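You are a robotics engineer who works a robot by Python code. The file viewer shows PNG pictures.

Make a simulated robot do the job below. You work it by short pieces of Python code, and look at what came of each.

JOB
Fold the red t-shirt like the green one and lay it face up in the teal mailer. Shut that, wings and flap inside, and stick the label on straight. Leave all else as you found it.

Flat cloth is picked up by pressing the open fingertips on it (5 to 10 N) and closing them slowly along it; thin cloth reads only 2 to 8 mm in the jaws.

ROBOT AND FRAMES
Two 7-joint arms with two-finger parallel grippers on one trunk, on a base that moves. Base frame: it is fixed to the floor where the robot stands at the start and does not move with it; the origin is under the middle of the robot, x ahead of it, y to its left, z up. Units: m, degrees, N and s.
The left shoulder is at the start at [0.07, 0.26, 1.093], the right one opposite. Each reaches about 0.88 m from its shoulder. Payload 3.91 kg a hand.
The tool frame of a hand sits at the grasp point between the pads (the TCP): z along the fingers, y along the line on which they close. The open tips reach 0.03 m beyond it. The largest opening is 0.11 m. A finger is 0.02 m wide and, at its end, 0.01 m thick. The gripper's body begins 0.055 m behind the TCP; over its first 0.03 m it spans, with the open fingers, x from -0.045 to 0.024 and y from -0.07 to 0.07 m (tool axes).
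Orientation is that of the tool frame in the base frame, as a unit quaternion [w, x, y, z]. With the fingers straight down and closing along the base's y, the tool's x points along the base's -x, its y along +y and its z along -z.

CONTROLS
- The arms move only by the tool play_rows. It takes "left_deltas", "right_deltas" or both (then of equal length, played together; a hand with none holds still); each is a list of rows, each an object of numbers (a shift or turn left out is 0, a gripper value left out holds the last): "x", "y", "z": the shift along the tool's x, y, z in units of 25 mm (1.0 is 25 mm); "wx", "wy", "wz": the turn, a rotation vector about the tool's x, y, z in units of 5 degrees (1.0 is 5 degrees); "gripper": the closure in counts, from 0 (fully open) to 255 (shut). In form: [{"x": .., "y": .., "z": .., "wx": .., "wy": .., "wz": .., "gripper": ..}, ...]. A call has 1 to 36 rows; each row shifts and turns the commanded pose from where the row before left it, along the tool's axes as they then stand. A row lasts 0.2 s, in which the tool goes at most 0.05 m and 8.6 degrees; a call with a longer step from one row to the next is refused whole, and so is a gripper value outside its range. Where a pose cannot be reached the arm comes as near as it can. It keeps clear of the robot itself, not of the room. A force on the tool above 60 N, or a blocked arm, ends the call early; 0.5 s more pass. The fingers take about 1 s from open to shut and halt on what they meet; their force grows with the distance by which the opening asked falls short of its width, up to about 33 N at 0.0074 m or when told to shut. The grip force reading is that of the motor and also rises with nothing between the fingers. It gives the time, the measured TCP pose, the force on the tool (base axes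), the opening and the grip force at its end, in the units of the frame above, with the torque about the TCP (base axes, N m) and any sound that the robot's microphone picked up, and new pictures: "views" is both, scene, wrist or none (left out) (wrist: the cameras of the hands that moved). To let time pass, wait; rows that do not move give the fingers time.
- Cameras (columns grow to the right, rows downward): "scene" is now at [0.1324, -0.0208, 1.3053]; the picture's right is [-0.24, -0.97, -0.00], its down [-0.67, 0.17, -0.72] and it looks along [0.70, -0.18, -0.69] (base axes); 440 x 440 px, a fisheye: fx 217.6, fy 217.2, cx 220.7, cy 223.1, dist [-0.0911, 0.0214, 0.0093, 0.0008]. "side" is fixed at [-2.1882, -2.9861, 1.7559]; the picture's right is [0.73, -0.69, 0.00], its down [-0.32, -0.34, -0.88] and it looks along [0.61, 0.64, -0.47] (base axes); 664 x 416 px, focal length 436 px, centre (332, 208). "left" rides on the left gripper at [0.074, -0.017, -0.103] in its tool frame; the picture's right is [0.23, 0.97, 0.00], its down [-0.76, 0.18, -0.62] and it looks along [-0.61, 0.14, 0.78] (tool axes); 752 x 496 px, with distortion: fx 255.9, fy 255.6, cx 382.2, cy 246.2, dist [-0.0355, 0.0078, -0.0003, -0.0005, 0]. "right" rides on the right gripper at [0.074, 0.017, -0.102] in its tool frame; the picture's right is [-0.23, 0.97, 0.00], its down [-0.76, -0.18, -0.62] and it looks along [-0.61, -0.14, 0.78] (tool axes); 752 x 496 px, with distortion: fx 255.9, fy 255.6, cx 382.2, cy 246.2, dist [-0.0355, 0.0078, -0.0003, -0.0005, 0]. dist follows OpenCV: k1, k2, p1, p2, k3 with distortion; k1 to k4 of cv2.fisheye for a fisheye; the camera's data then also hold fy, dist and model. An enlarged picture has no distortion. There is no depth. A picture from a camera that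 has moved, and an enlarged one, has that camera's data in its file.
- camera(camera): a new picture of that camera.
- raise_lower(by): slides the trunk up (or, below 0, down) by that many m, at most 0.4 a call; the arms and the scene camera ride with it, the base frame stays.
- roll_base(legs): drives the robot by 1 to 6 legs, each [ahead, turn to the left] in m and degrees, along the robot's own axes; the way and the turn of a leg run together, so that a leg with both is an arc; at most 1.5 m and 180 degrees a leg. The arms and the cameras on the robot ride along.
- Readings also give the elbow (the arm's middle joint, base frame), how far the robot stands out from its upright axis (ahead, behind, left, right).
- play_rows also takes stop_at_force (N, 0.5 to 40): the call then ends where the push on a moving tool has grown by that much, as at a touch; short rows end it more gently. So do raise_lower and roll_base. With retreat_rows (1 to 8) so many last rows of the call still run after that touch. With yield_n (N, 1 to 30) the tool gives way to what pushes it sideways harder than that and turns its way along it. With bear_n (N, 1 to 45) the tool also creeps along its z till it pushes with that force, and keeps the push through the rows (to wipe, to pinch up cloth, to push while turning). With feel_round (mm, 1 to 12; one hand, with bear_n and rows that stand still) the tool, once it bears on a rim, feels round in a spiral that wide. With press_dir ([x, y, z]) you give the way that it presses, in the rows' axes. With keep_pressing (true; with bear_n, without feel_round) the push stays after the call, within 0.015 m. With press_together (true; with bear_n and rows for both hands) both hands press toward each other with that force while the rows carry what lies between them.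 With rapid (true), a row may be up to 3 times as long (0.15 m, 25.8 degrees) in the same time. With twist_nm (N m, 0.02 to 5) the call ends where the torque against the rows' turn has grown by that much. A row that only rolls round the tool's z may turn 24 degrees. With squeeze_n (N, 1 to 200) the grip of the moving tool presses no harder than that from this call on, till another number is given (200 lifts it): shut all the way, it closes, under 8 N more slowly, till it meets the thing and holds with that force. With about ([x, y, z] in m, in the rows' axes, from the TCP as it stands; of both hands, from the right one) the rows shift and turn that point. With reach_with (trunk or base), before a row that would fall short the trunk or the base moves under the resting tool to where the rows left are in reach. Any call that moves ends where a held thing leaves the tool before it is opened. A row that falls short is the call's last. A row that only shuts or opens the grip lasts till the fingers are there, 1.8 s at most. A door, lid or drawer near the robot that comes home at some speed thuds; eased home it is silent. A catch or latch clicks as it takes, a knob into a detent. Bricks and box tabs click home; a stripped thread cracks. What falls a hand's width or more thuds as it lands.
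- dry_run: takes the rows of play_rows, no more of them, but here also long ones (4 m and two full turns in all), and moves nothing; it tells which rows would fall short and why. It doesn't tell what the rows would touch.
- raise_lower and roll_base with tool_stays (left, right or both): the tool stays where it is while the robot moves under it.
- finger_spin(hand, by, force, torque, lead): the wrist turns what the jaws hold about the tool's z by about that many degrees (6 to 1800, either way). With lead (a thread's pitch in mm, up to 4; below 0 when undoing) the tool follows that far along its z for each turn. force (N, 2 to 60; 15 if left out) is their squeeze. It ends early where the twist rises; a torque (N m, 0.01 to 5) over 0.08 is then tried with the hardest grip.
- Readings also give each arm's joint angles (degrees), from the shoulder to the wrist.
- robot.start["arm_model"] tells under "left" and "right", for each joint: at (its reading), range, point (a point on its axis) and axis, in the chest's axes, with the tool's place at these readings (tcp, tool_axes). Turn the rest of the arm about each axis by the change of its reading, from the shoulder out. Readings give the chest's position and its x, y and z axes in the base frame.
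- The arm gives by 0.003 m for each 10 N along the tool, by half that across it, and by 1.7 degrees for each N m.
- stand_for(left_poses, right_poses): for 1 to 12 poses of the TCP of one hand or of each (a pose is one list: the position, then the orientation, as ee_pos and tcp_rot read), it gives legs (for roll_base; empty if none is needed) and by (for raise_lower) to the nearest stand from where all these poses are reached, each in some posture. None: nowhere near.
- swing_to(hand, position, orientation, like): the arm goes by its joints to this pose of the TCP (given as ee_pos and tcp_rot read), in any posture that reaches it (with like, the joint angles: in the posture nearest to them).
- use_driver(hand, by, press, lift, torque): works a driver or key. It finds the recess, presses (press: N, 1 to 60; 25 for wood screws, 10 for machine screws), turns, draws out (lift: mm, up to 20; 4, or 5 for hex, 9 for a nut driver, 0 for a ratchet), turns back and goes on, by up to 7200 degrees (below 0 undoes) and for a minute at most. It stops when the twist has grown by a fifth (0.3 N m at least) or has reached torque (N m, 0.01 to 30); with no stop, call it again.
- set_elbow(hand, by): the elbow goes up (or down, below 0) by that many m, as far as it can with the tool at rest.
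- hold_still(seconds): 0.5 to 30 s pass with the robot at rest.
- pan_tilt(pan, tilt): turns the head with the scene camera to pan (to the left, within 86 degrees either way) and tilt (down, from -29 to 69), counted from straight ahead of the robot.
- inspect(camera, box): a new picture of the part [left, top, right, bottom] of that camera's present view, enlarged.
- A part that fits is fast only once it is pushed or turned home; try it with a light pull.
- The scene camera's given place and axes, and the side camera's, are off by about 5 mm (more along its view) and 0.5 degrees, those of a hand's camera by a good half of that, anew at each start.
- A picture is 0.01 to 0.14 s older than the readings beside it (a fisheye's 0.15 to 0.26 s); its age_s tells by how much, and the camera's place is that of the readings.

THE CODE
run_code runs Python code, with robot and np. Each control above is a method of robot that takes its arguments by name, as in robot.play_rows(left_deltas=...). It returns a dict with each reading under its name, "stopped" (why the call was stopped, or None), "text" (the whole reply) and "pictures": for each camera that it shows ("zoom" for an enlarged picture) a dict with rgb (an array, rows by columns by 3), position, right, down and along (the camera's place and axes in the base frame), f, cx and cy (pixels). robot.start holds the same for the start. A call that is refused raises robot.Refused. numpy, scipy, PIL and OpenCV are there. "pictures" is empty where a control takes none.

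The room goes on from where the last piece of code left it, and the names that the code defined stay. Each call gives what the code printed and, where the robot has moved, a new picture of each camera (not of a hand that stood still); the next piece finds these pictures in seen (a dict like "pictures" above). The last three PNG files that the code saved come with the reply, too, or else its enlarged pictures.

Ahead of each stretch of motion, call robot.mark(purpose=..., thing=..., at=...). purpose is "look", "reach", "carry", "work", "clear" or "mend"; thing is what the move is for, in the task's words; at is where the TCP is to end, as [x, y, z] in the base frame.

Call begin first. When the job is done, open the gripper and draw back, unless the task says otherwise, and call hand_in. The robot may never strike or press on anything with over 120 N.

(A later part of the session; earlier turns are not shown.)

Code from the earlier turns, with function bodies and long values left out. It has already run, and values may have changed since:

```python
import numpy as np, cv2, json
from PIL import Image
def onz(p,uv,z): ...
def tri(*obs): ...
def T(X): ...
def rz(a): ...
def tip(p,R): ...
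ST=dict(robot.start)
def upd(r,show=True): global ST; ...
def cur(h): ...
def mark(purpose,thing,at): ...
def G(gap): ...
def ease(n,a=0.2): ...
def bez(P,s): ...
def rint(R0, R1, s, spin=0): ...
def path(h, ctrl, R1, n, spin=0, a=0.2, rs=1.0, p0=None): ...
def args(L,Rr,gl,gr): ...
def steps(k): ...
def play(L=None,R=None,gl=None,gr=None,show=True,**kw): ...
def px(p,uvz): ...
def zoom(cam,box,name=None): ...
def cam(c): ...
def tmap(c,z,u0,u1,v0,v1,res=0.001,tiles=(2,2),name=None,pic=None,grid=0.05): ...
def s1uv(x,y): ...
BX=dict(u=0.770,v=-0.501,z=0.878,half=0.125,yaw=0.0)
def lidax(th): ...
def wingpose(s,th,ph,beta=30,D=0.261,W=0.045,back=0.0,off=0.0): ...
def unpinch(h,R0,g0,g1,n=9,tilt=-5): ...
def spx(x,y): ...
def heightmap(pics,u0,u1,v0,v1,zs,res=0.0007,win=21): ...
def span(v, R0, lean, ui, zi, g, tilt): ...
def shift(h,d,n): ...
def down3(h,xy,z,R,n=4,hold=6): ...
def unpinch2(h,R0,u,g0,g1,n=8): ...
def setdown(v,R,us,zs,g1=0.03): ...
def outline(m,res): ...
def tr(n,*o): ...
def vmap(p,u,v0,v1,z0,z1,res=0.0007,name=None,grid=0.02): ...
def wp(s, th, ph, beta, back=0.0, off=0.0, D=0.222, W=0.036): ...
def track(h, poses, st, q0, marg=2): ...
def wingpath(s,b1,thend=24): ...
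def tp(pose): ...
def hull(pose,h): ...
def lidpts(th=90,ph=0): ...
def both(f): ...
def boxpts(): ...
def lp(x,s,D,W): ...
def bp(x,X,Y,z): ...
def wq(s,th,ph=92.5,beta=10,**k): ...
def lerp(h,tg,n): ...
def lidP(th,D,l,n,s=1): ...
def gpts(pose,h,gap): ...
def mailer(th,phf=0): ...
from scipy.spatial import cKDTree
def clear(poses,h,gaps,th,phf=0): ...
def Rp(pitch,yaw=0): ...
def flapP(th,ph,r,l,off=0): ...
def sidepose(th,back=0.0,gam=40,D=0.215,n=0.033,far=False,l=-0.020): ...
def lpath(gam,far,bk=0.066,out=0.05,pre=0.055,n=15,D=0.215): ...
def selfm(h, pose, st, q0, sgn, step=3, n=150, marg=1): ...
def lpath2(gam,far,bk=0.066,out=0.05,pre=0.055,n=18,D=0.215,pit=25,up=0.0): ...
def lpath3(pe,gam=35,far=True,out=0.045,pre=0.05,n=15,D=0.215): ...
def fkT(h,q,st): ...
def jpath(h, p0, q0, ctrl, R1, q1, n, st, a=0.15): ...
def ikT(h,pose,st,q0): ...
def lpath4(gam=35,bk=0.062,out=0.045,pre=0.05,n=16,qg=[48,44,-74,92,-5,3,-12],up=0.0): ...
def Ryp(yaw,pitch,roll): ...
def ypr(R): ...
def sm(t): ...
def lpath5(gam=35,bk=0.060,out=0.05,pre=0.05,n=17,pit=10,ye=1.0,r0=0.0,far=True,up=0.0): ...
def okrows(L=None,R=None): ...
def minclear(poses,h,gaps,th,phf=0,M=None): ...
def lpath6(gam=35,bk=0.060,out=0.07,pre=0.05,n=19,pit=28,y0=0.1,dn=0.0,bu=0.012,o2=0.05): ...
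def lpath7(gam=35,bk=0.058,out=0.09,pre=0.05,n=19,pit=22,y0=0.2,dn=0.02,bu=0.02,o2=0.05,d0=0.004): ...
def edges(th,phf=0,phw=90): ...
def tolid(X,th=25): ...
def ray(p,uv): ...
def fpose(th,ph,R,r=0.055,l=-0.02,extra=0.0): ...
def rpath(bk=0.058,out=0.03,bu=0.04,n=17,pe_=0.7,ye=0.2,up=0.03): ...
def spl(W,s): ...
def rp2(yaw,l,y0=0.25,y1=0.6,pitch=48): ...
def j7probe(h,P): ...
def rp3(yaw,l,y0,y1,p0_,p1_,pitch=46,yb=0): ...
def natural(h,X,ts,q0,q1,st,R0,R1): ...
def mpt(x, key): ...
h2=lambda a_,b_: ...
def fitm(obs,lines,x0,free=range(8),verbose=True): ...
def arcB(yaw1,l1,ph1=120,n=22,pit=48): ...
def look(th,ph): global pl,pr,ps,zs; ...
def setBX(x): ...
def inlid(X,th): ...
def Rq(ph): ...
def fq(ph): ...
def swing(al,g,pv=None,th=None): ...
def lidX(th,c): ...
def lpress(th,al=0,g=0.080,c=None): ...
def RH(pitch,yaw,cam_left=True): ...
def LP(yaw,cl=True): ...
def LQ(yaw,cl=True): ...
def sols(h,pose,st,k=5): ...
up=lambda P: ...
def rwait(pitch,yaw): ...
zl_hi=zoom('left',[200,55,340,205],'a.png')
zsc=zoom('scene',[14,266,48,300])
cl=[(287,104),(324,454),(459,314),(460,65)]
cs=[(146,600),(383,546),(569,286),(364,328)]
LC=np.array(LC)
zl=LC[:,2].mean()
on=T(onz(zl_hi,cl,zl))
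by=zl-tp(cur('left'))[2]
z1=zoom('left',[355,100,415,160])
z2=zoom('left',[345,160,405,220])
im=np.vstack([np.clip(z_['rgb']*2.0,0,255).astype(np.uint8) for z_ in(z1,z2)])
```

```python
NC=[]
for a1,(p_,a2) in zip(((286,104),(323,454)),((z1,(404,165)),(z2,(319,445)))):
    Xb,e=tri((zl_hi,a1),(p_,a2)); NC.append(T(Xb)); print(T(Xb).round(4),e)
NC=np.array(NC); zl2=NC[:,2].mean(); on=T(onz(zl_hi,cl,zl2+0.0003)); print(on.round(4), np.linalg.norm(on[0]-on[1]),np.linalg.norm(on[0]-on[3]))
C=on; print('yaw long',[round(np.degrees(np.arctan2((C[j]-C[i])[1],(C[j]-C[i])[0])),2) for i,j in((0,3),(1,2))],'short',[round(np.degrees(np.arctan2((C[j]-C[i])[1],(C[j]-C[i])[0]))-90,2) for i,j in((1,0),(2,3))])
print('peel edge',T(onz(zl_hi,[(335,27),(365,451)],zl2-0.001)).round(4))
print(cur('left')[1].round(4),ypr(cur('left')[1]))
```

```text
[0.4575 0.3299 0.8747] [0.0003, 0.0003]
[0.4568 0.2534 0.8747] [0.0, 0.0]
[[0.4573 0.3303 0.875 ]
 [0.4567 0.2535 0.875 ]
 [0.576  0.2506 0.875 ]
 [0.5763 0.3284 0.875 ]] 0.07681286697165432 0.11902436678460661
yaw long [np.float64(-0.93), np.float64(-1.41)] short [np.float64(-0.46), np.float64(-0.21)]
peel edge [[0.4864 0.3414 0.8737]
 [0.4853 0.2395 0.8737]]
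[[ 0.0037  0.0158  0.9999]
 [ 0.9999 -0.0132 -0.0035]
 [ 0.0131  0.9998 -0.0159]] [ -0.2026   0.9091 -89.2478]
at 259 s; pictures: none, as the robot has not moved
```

```python
PK=tip([0.473,0.2917,0.8748],RH(0,-0.8)); L=lerp('left',PK,6); print(okrows(L))
mark('reach','label',PK[0])
r=play(L=L,gl=[G(x) for x in(0.03,0.026,0.022,0.018,0.016,0.016)],views='none')
pl=cam('left'); z1=zoom('left',[320,110,450,260],'a.png')
print(tp(cur('left'))-tp(PK),ypr(cur('left')[1]))
```

```text
OK
t 261.2 stopped: None | stand [-0.094 -0.497 -1.849  1.185]
  left tip [0.4725 0.2926 0.8739] z [ 1.   -0.01 -0.  ] x [0.01 1.   0.  ] F [-0.  -0.3 -0.2] gap 0.0159 gf 0.2 q [26, 56, -48, 15, 42, 50, 10]
  right tip [ 0.6555 -0.5302  0.9435] z [ 0.33  0.47 -0.82] x [0.47 0.67 0.58] F [-0.   0.5 -0.1] gap 0.0 gf 25.8 q [100, 5, -121, 55, -31, 24, -79]
[-0.0005  0.0009 -0.0009] [ -0.3879   0.0251 -89.8206]
at 261 s; pictures: scene, left, side, a.png
```

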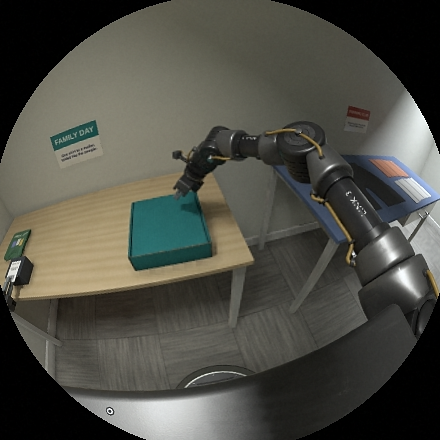

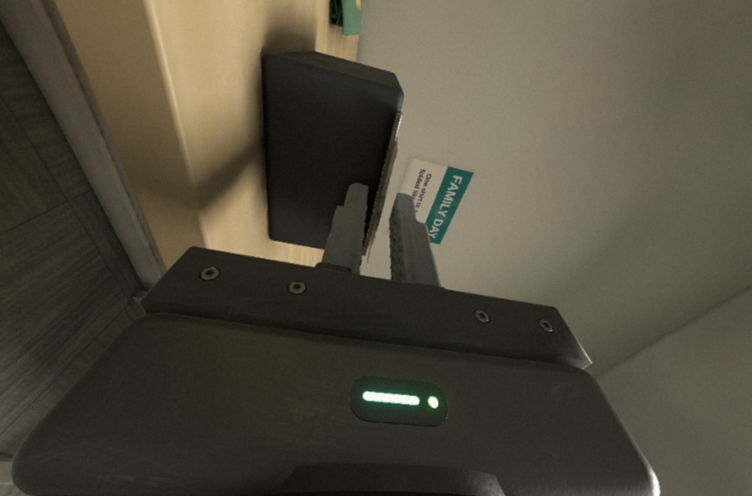

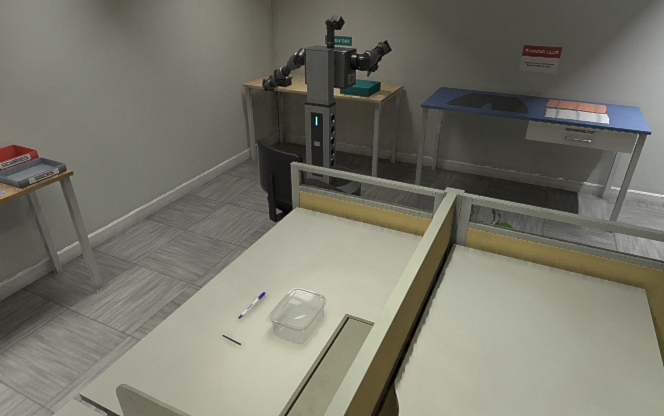

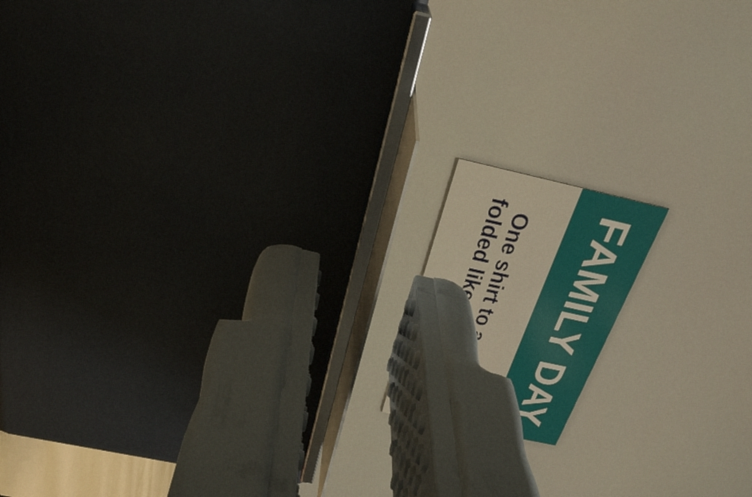

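```python
mark('work','label',PK[0]+[-0.03,0,0.03])
p=cur('left'); p1=(p[0]+[0,0,0.001],p[1])
r=play(L=[p1,p1],gl=[G(0.012),255],squeeze_n=20,views='none')
p=cur('left'); t0=tp(p); X=bez([t0,t0+[-0.012,0,0.004],t0+[-0.03,0,0.03]],ease(8,0.2)); L=[tip(x,p[1]) for x in X]; print(okrows(L))
r=play(L=L,stop_at_force=8,views='none')
pl=cam('left'); zs=zoom('side',[250,62,300,96],'c.png'); zsc=zoom('scene',[0,240,50,295]); Image.fromarray(zsc['rgb']).resize((880,880),Image.LANCZOS).save('b.png')
```

```text
t 262.1 stopped: None | stand [-0.094 -0.497 -1.843  1.186]
  left tip [0.4723 0.2919 0.8755] z [ 1.   -0.01 -0.  ] x [0.01 1.   0.  ] F [-0.7 -1.   0.6] gap 0.0003 gf 9.0 q [25, 57, -48, 17, 42, 49, 10]
  right tip [ 0.6554 -0.5304  0.9435] z [ 0.33  0.47 -0.82] x [0.47 0.67 0.58] F [ 0.   0.6 -0.5] gap 0.0 gf 25.5 q [100, 5, -121, 55, -31, 23, -79]
OK
t 264.6 stopped: None | stand [-0.094 -0.497 -1.849  1.186]
  left tip [0.4424 0.2928 0.9047] z [ 1.   -0.01 -0.  ] x [0.01 1.   0.  ] F [ 0.1 -0.1 -0.3] gap 0.0003 gf 9.5 q [16, 68, -61, 34, 56, 30, 23]
  right tip [ 0.6555 -0.5302  0.9435] z [ 0.33  0.47 -0.82] x [0.47 0.67 0.58] F [-0.3  0.6 -0.3] gap 0.0 gf 26.0 q [100, 5, -121, 55, -31, 23, -79]
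at 265 s; pictures: scene, left, side, c.png, b.png
```

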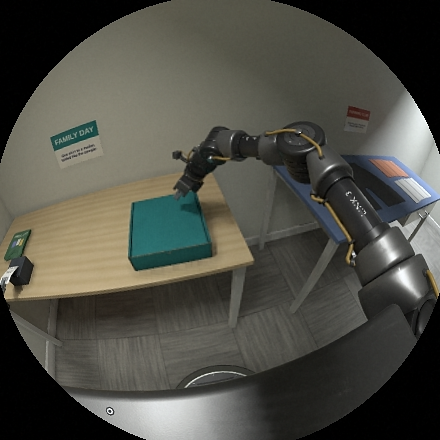

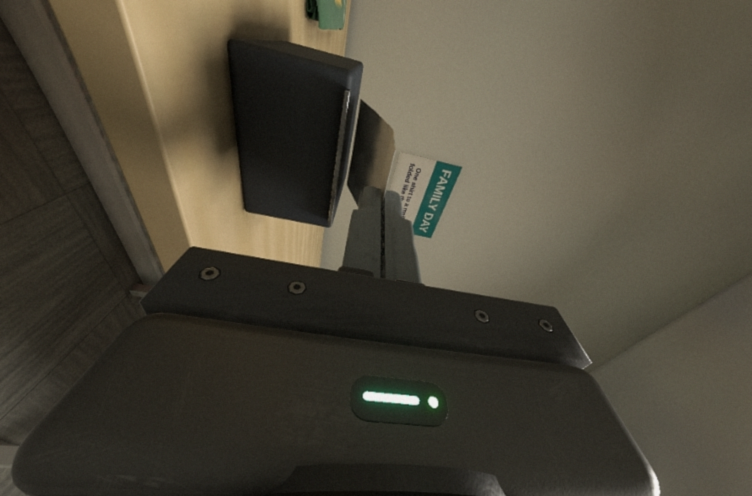

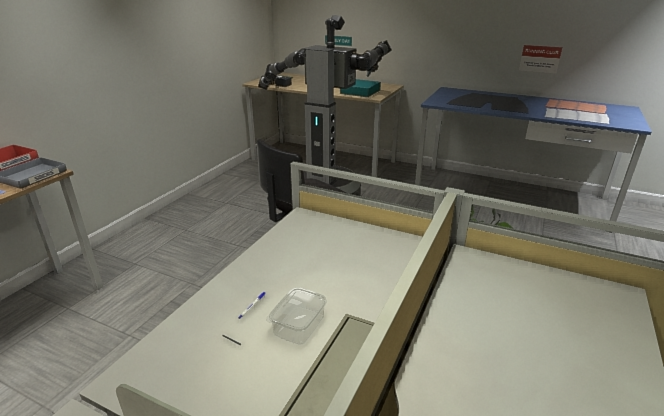

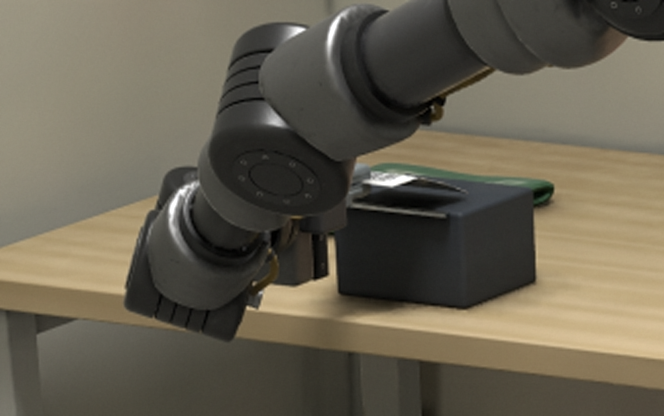

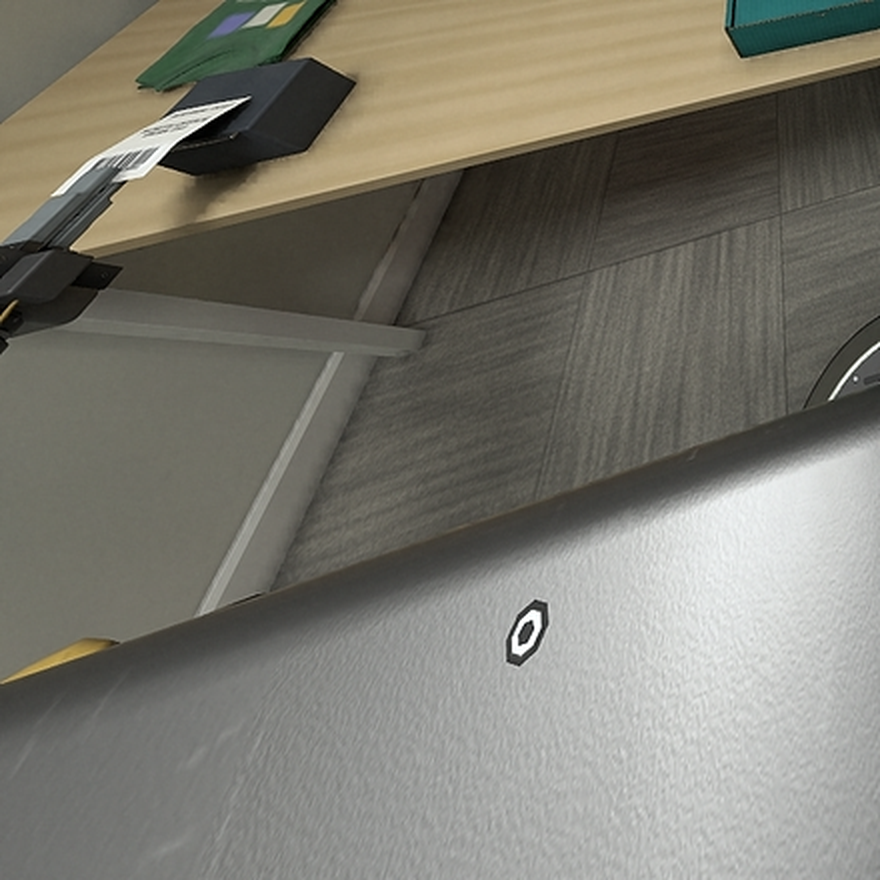

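```python
p=cur('left'); t0=tp(p); HV=tip([0.549,-0.474,0.936],RH(3,-1.07+0.3)); n=26; s=ease(n,0.2)
X=spl([t0,t0+[-0.002,-0.008,0.025],t0+[0.003,-0.06,0.052],[0.485,-0.05,0.968],[0.53,-0.33,0.955],tp(HV)],s)
L=[tip(x,rz(-10*np.sin(np.pi*t)**2)@R) for x,R,t in zip(X,rint(p[1],HV[1],s),s)]
c=minclear(L,'left',[0]*n,0,M={k:cKDTree(v) for k,v in mailer(0,90).items()}); s_=okrows(L+[tip([0.552,-0.474,0.897],RH(8,-0.8)),tip([0.50,-0.474,0.905],RH(8,-0.8))]); print(s_,steps(args(L,None,None,None)),(c[-9:]*1000).round())
if s_=='OK' and c.min()>0.008:
    mark('carry','label',HV[0])
    r=play(L=L,views='none')
    raw=tmap('right',0.915,0.48,0.72,-0.60,-0.36,res=0.0004,tiles=None,name='a.png')
    zsc=zoom('scene',[120,190,225,290]); Image.fromarray(zsc['rgb']).resize((880,880),Image.LANCZOS).save('b.png')
    zs=zoom('side',[330,55,395,105],'c.png')
```

```text
OK {'left_deltas': (np.float64(0.037), np.float64(1.4), 26)} [69. 48. 39. 32. 27. 23. 19. 17. 16.]
t 270.2 stopped: None | stand [-0.094 -0.497 -1.849  1.185]
  left tip [ 0.5474 -0.4746  0.9385] z [ 1.   -0.02 -0.05] x [ 0.02  1.   -0.  ] F [ 0.1 -0.4  0.2] gap 0.0003 gf 9.4 q [28, 1, -62, 99, 68, -34, -99]
  right tip [ 0.6555 -0.5304  0.9434] z [ 0.33  0.47 -0.82] x [0.47 0.67 0.58] F [-0.1  0.9 -0.4] gap 0.0 gf 25.7 q [100, 5, -121, 55, -31, 24, -79]
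at 270 s; pictures: scene, left, side, a.png, b.png, c.png
```

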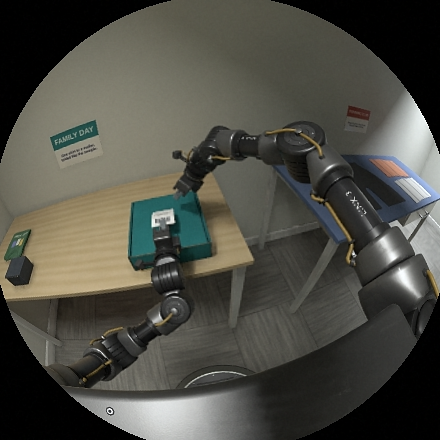

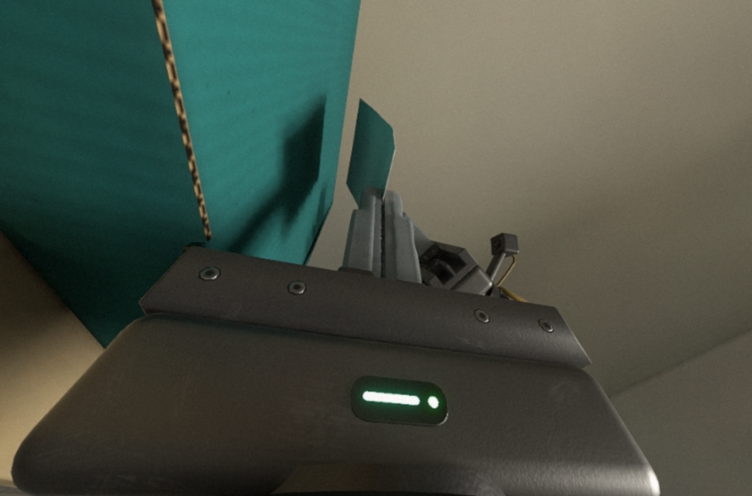

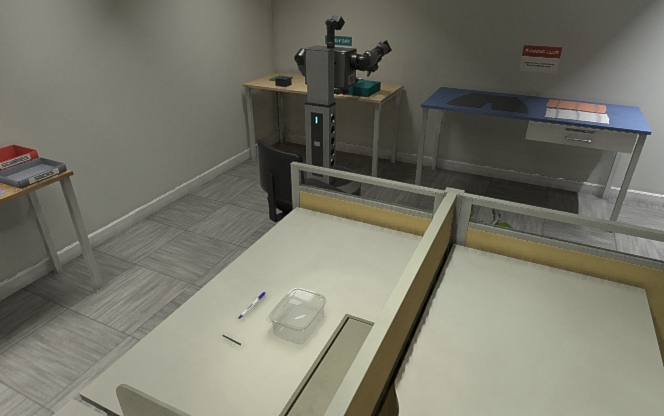

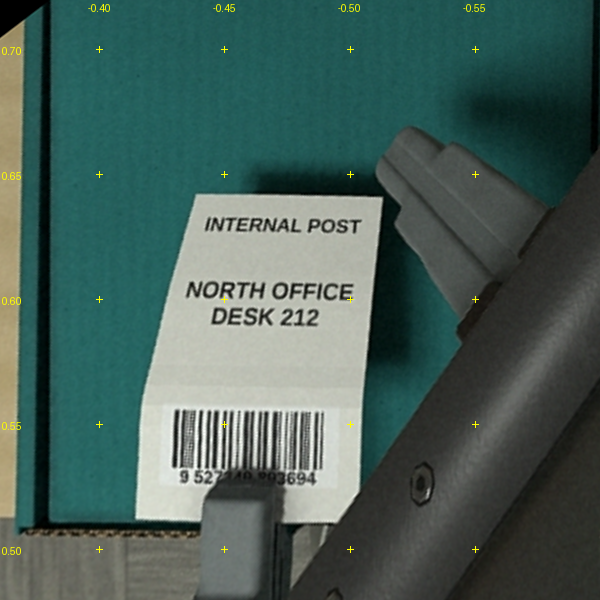

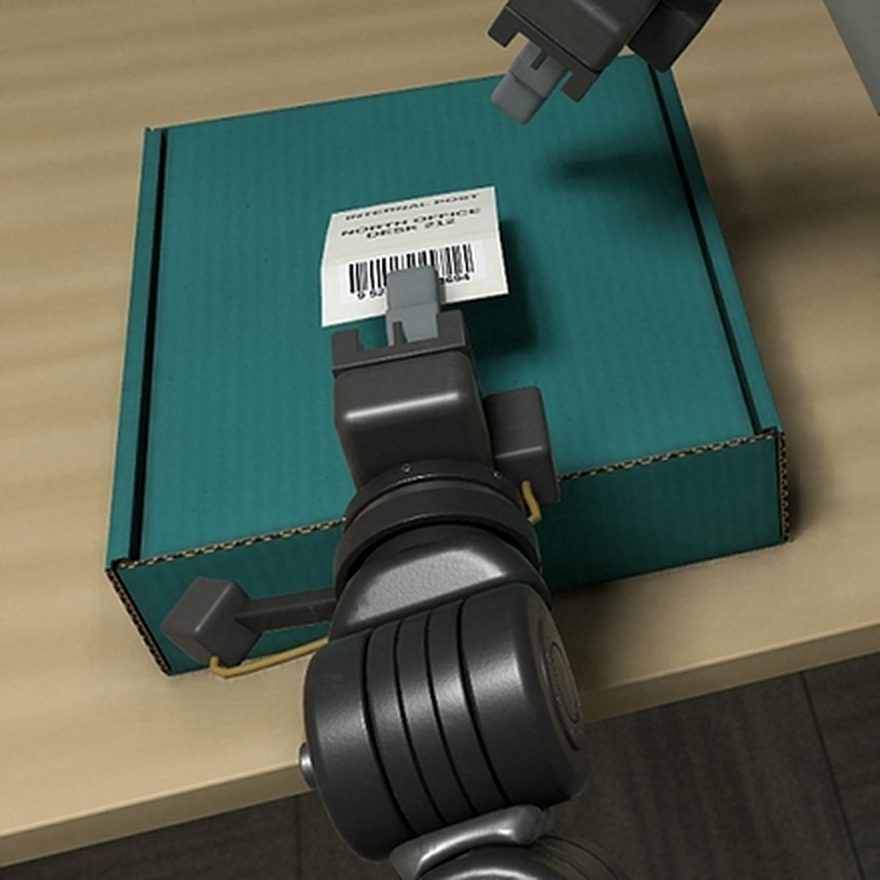

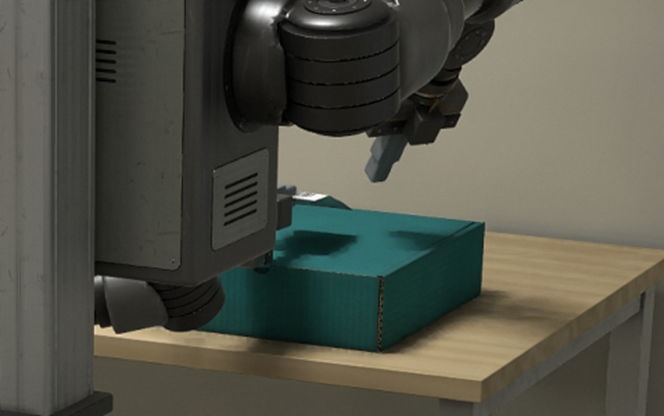

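```python
pr=cam('right'); pl=cam('left')
m2t=lambda x,y,z=0.915:[0.72-y*0.0004,-0.36-x*0.0004,z]
FC=[]
for (x,y),ul,us in(((196,194),(360.5,98),(331,214)),((383,197),(347,183),(494,186))):
    ur=px(pr,m2t(x,y)); Xb,e=tri((pr,ur),(pl,ul),(zsc,h2(*us))); FC.append(T(Xb)); print(T(Xb).round(4),e)
for (x,y),us in(((136,519),(322,326)),((358,523),(509,293))):
    ur=px(pr,m2t(x,y)); Xb,e=tri((pr,ur),(zsc,h2(*us))); FC.append(T(Xb)); print(T(Xb).round(4),e)
FC=np.array(FC); print('far edge yaw',np.degrees(np.arctan2(*(FC[0]-FC[1])[[1,0]]))-90,'near',np.degrees(np.arctan2(*(FC[2]-FC[3])[[1,0]]))-90,'axis',np.degrees(np.arctan2(*((FC[0]+FC[1]-FC[2]-FC[3]))[[1,0]])))
print(ypr(cur('left')[1]))
z1=zoom('left',[120,0,400,270],'a.png'); z2=zoom('right',[110,170,260,320]); Image.fromarray(np.clip(z2['rgb']*1.7,0,255).astype(np.uint8)).save('b.png')
```

```text
[ 0.6418 -0.4371  0.9101] [0.0015, 0.001, 0.0006]
[ 0.6406 -0.5133  0.91  ] [0.0011, 0.0002, 0.0009]
[ 0.5334 -0.4351  0.9409] [0.0009, 0.0009]
[ 0.5316 -0.5113  0.9405] [0.0012, 0.0012]
far edge yaw -0.8639787589126655 near -1.3494982575304277 axis -1.03410419206018
[ -0.9756   2.7608 -90.1452]
at 270 s; pictures: a.png, b.png
```

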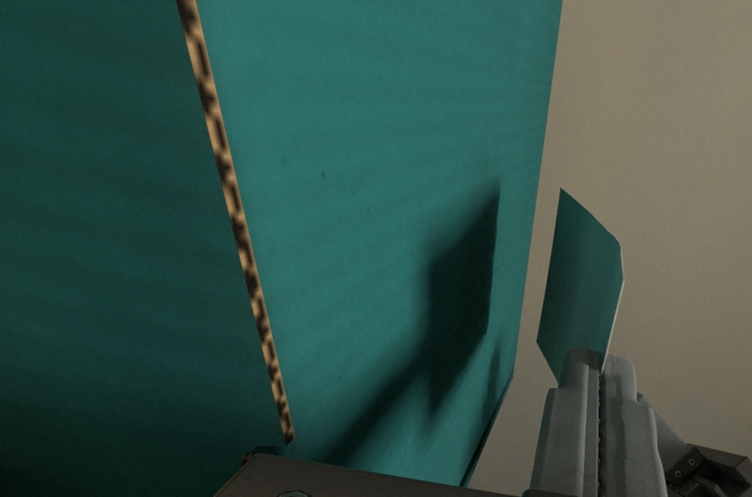

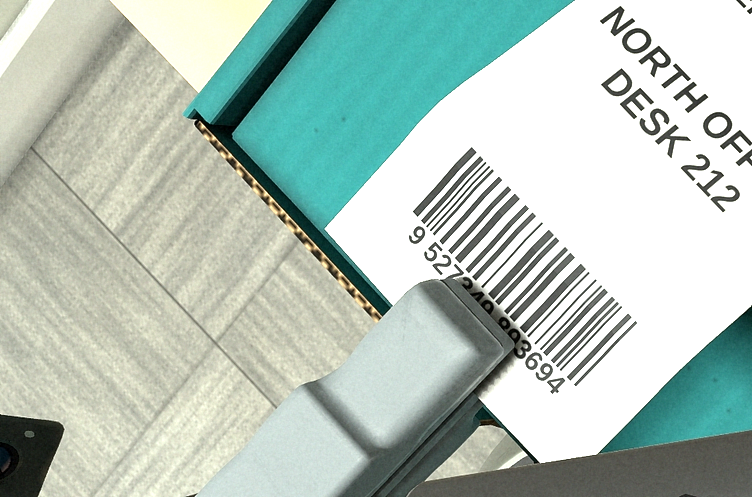

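```python
p=cur('left'); t0=tp(p); yw=ypr(p[1])[0]; n=11
zt=np.interp(ease(n,0.25),[0,1],[t0[2],0.8955]); ut=np.interp(zt,[0.8955,0.909,t0[2]],[0.5495,0.5525,t0[0]]); pt=np.interp(zt,[0.8955,0.909,t0[2]],[8,3.5,2.8])
L=[tip([u_,t0[1]-0.0002,z_],RH(p_,yw)) for u_,z_,p_ in zip(ut,zt,pt)]
RP=Rp(66,55)
def rcont(u,v,z,R=RP): 
    c=R[:,0]*0.0085; return tip(np.array([u,v,z])+c,R)
W1=rcont(0.634,-0.4755,0.890); t1=tp(cur('right'))
Rr=path('right',[[t1[0]-0.005,t1[1]+0.03,t1[2]],tp(W1)+[0,-0.005,0.025],tp(W1)],RP,n,a=0.25)
print(okrows(L,Rr),steps(args(L,Rr,None,None)))
dd=[round(cKDTree(np.vstack(list(gpts(a_,'left',0).values()))).query(np.vstack(list(gpts(b_,'right',0).values())))[0].min(),3) for a_,b_ in zip(L+[L[-1]],Rr+[rcont(0.634,-0.4755,0.879)])]; print(dd)
M0={k:cKDTree(v) for k,v in mailer(0,90).items() if k=='wall'}; print((minclear(L,'left',[0]*n,0,M=M0)*1000).round())
if min(dd)>0.015 and okrows(L,Rr)=='OK':
    mark('carry','label',L[-1][0])
    r=play(L=L,R=Rr,views='none')
    z1=zoom('left',[280,60,470,260],'a.png'); raw=tmap('right',0.880,0.48,0.72,-0.60,-0.36,res=0.0004,tiles=None,name='b.png')
```

```text
OK {'left_deltas': (np.float64(0.005), np.float64(1.6), 11), 'right_deltas': (np.float64(0.01), np.float64(1.2), 11)}
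[np.float64(0.076), np.float64(0.073), np.float64(0.068), np.float64(0.063), np.float64(0.058), np.float64(0.054), np.float64(0.05), np.float64(0.046), np.float64(0.042), np.float64(0.04), np.float64(0.038), np.float64(0.028)]
[17. 16. 15. 15. 13. 12. 12. 12. 13. 12. 12.]
t 272.9 stopped: None | stand [-0.094 -0.497 -1.849  1.185]
  left tip [ 0.5496 -0.4744  0.8959] z [ 0.99 -0.02 -0.14] x [0.02 1.   0.  ] F [-0.  -0.1 -0.2] gap 0.0003 gf 9.0 q [26, 1, -61, 96, 65, -37, -96]
  right tip [ 0.6386 -0.4686  0.8934] z [ 0.23  0.34 -0.91] x [0.52 0.75 0.41] F [ 0.   0.3 -0.1] gap 0.0 gf 25.6 q [95, -13, -131, 33, -38, 36, -76]
at 273 s; pictures: scene, right, left, side, a.png, b.png
```

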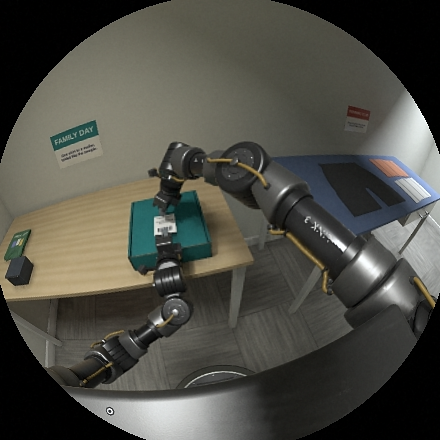

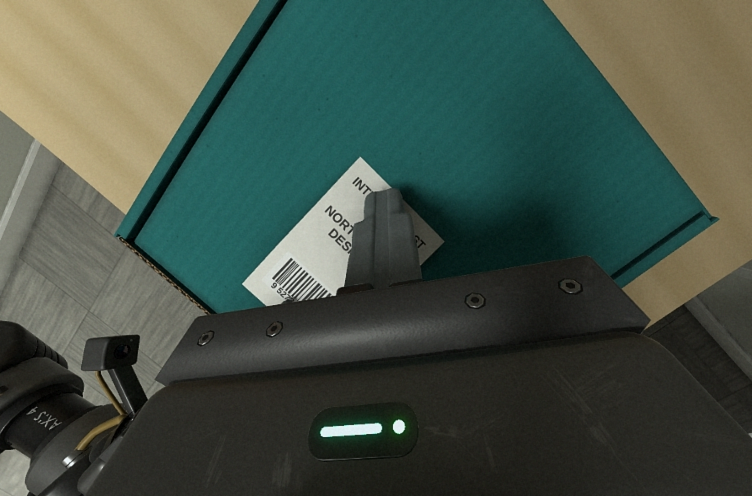

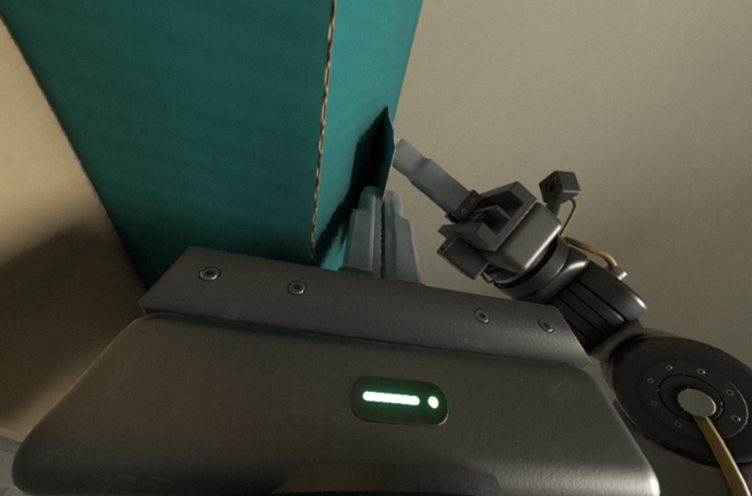

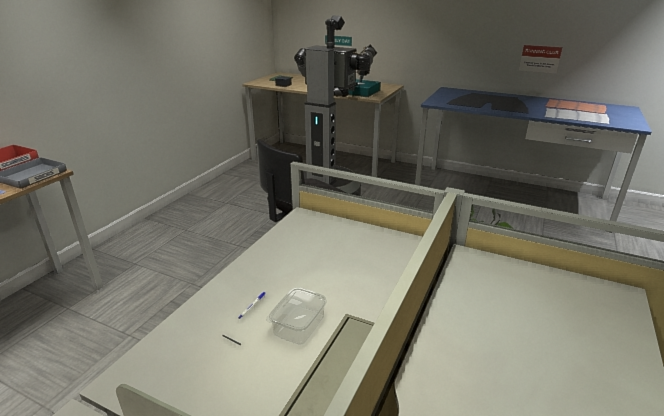

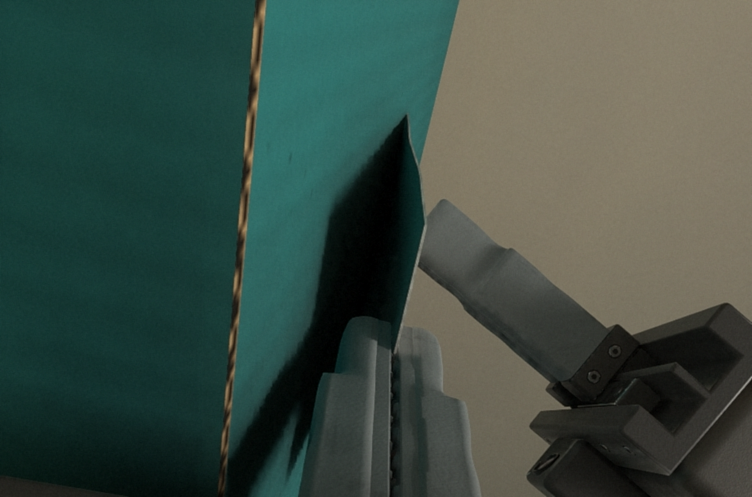

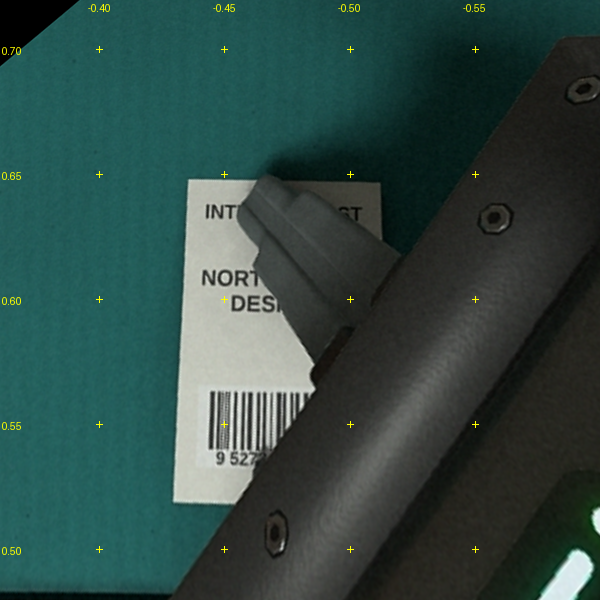

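```python
p=cur('right'); dn=[float(x) for x in p[1].T@np.array([0,0,-1.])]
mark('work','label',rcont(0.634,-0.4755,0.879)[0])
P=[(p[0]+[0,0,-k],p[1]) for k in(0.003,0.006,0.007,0.007,0.007,0.007,0.007)]
r=play(R=P,bear_n=6,press_dir=dn,keep_pressing=True,views='none')
z1=zoom('left',[280,60,470,260],'a.png')
```

```text
t 274.5 stopped: None | stand [-0.094 -0.497 -1.849  1.185]
  left tip [ 0.5497 -0.4747  0.8961] z [ 0.99 -0.02 -0.14] x [0.02 1.   0.  ] F [ 2.2 -0.4 -1.3] gap 0.0003 gf 9.6 q [26, 1, -61, 96, 65, -37, -95]
  right tip [ 0.6386 -0.4687  0.8831] z [ 0.23  0.34 -0.91] x [0.52 0.75 0.41] F [-1.9  0.4  5.4] gap 0.0 gf 26.0 q [94, -14, -132, 32, -37, 36, -77]
at 275 s; pictures: scene, right, side, a.png
```

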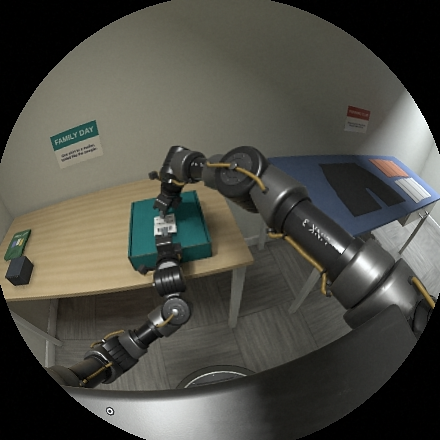

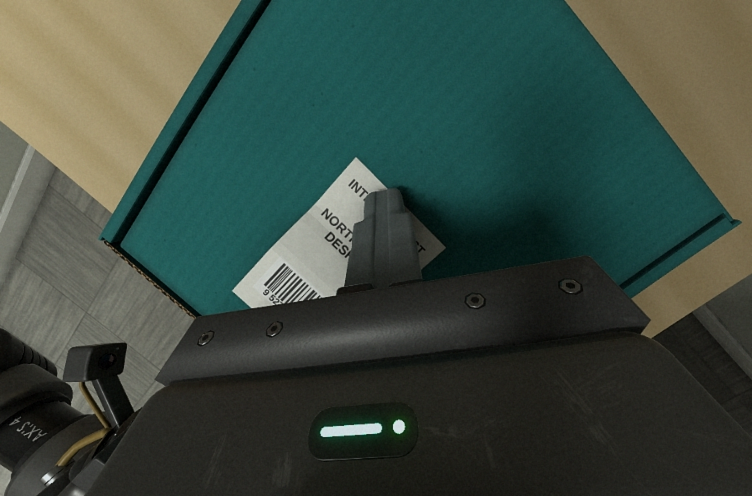

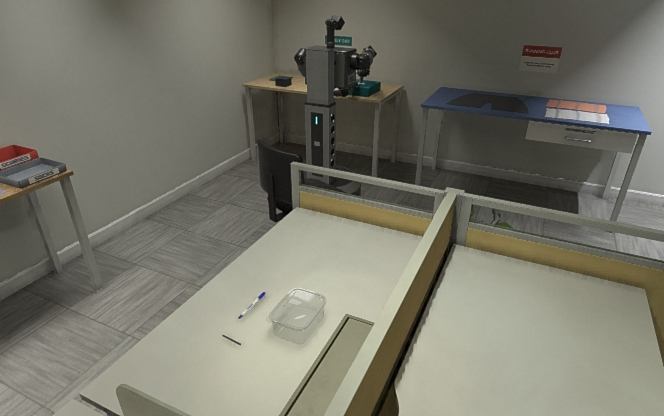

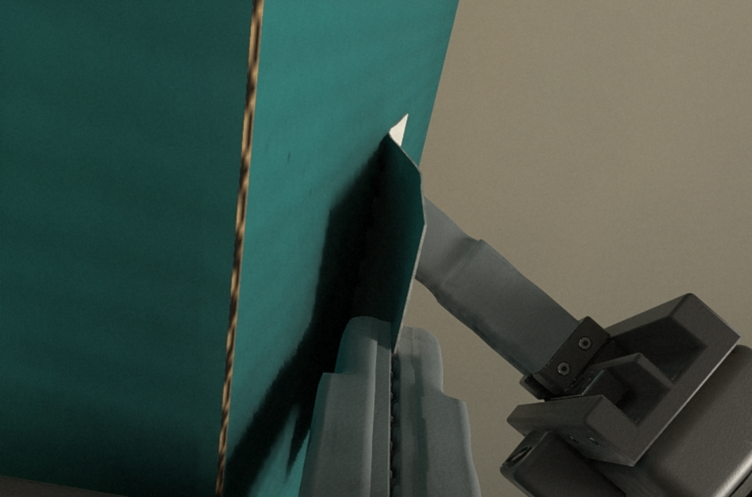

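```python
p=cur('left'); z_=p[1][:,2]
L=[(p[0]+[0.001,0,0.002],p[1]),(p[0]+[0.001,0,0.004],p[1]),(p[0]+[0.001,0,0.004],p[1])]+[(p[0]+[0.001,0,0.004]-z_*k,p[1]) for k in(0.004,0.009,0.014,0.019,0.024,0.029)]
RESTL=tip([0.43,-0.24,0.99],RH(15,-25))
mark('clear','label',RESTL[0])
r=play(L=L,gl=G(0.013),stop_at_force=6,views='none')
z1=zoom('left',[280,60,470,260],'a.png'); print([l for l in r['text'].split('\n') if 'pressing' in l or 'sound' in l])
```

```text
t 277.5 stopped: None | stand [-0.095 -0.497 -1.849  1.185]
  left tip [ 0.5221 -0.4746  0.9041] z [ 0.99 -0.02 -0.14] x [0.02 1.   0.  ] F [ 0.  -0.5  0.1] gap 0.0132 gf 0.0 q [24, 0, -62, 101, 70, -36, -102]
  right tip [ 0.6386 -0.4687  0.8832] z [ 0.23  0.34 -0.91] x [0.52 0.75 0.41] F [-0.6  1.6  6.8] gap 0.0 gf 25.5 q [94, -13, -132, 33, -37, 36, -77]
['right_still pressing with: 6']
at 277 s; pictures: scene, left, side, a.png
```

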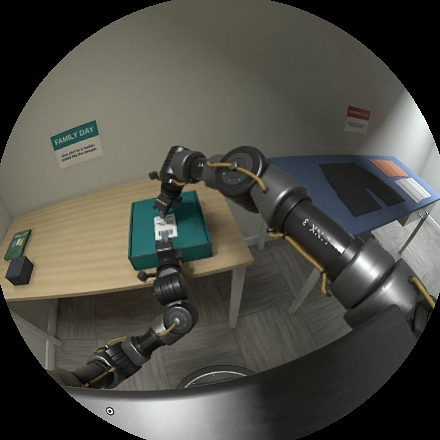

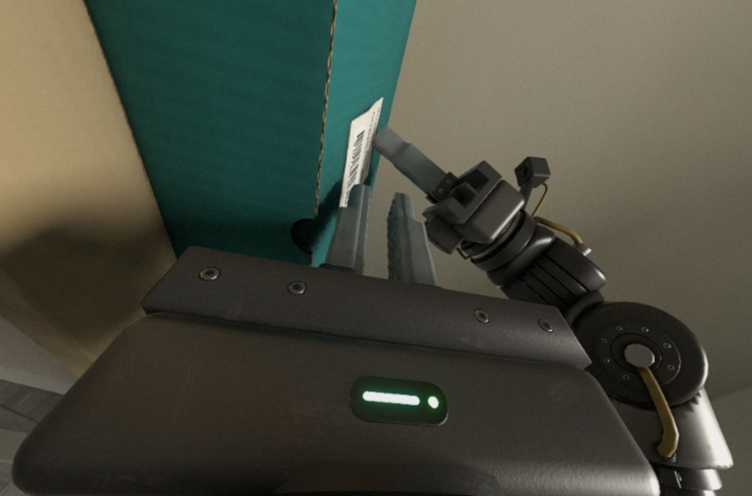

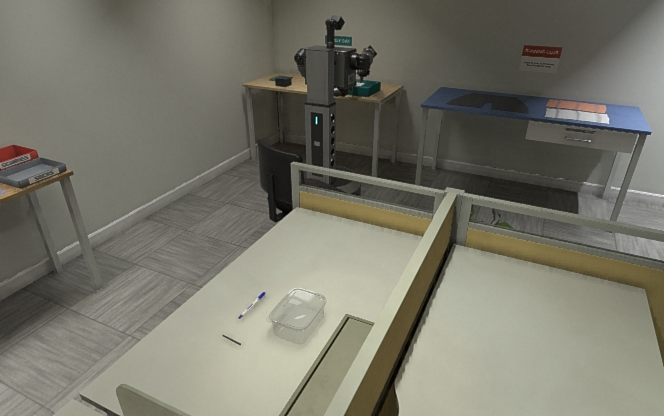

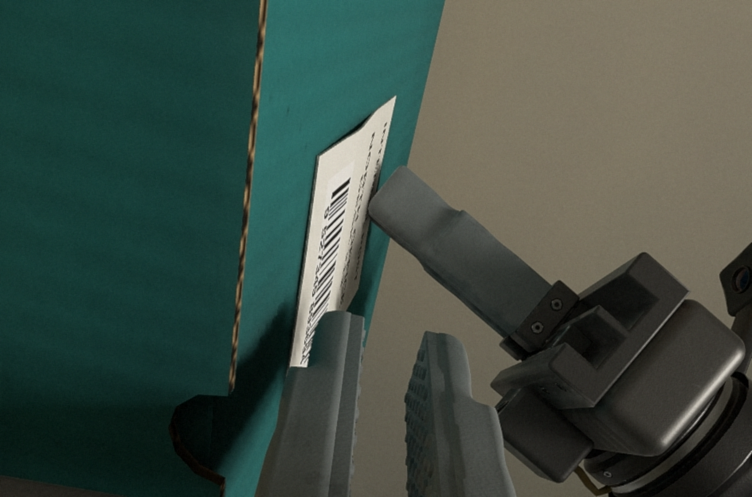

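```python
t0=tp(cur('left')); L=path('left',[t0+[-0.06,0,0.025],tp(RESTL)+[0,-0.08,0],tp(RESTL)],RESTL[1],12); s_=okrows(L); print(s_,steps(args(L,None,None,None)))
c=minclear(L,'left',list(np.interp(np.arange(12),[0,5,11],[0.013,0.013,0.11])),0,M={k:cKDTree(v) for k,v in mailer(0,90).items()}); print((c*1000).round())
assert s_=='OK' and c.min()>0.003
r=play(L=L,gl=[G(x) for x in np.interp(np.arange(12),[0,5,11],[0.013,0.013,0.11])],views='none')
def dab(du,dv,dz,R=None,n=5,h=0.010):
    p=cur('right'); t0=tp(p); R=p[1] if R is None else R; s=np.array([0.0,0.3,0.75,1,1]) if n==5 else np.r_[0,ease(n-2,0.3),1]
    zz=np.r_[0.7*h,[h]*(n-3),0.7*h+dz,0.002+dz]; P=[tip(t0+[du*k,dv*k,z],Rk) for k,z,Rk in zip(s,zz,rint(p[1],R,s))]
    return P
dn=[float(x) for x in cur('right')[1].T@np.array([0,0,-1.])]
for du in(-0.041,-0.040):
    P=dab(du,0.0007,-0.0005); mark('work','label',P[-1][0]+[0,0,-0.002])
    P+=[(P[-1][0]+[0,0,-0.0015],P[-1][1]),(P[-1][0]+[0,0,-0.0022],P[-1][1]),(P[-1][0]+[0,0,-0.0022],P[-1][1])]
    assert okrows(None,P)=='OK'
    r=play(R=P,views='none')
    if not 3<ST['right_ft_force'][2]<12: break
raw=tmap('right',0.880,0.48,0.72,-0.60,-0.36,res=0.0004,tiles=None,name='b.png')
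pl=cam('left'); q_=px(pl,[0.59,-0.475,0.88]); print(q_); z1=zoom('left',[int(q_[0]-70),int(max(0,q_[1]-70)),int(q_[0]+70),int(q_[1]+70)],'a.png')
```

```text
OK {'left_deltas': (np.float64(0.029), np.float64(2.4), 12)}
[  3.  12.  29.  45.  58.  70.  74.  80.  90. 104. 117. 124.]
t 280.2 stopped: None | stand [-0.095 -0.497 -1.843  1.185]
  left tip [ 0.4294 -0.2394  0.9897] z [ 0.88 -0.41 -0.26] x [ 0.42  0.91 -0.  ] F [ 0.1 -0.3 -0.2] gap 0.1095 gf 0.0 q [49, 75, -82, 140, 20, -39, -28]
  right tip [ 0.6386 -0.4687  0.8831] z [ 0.23  0.34 -0.91] x [0.52 0.75 0.41] F [-0.9  1.2  6.9] gap 0.0 gf 25.3 q [94, -13, -132, 33, -37, 36, -77]
t 281.9 stopped: None | stand [-0.095 -0.497 -1.849  1.185]
  left tip [ 0.4293 -0.24    0.9897] z [ 0.88 -0.41 -0.26] x [ 0.42  0.91 -0.  ] F [ 0.2 -0.7 -0.2] gap 0.1095 gf 0.0 q [49, 75, -82, 140, 20, -39, -28]
  right tip [ 0.597  -0.4682  0.8826] z [ 0.23  0.33 -0.91] x [0.52 0.75 0.41] F [-0.6 -0.2  7.5] gap 0.0 gf 26.0 q [98, -5, -123, 55, -40, 21, -73]
t 283.6 stopped: None | stand [-0.095 -0.497 -1.854  1.185]
  left tip [ 0.4293 -0.24    0.9896] z [ 0.88 -0.41 -0.26] x [ 0.42  0.91 -0.  ] F [-0.1 -0.4 -0.4] gap 0.1095 gf 0.0 q [49, 75, -82, 140, 20, -39, -28]
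  right tip [ 0.5572 -0.467   0.882 ] z [ 0.23  0.33 -0.91] x [0.52 0.75 0.41] F [-0.2  0.2  6. ] gap 0.0 gf 25.5 q [100, -1, -120, 69, -41, 12, -68]
[337.9837 195.303 ]
at 284 s; pictures: scene, right, left, side, b.png, a.png
```

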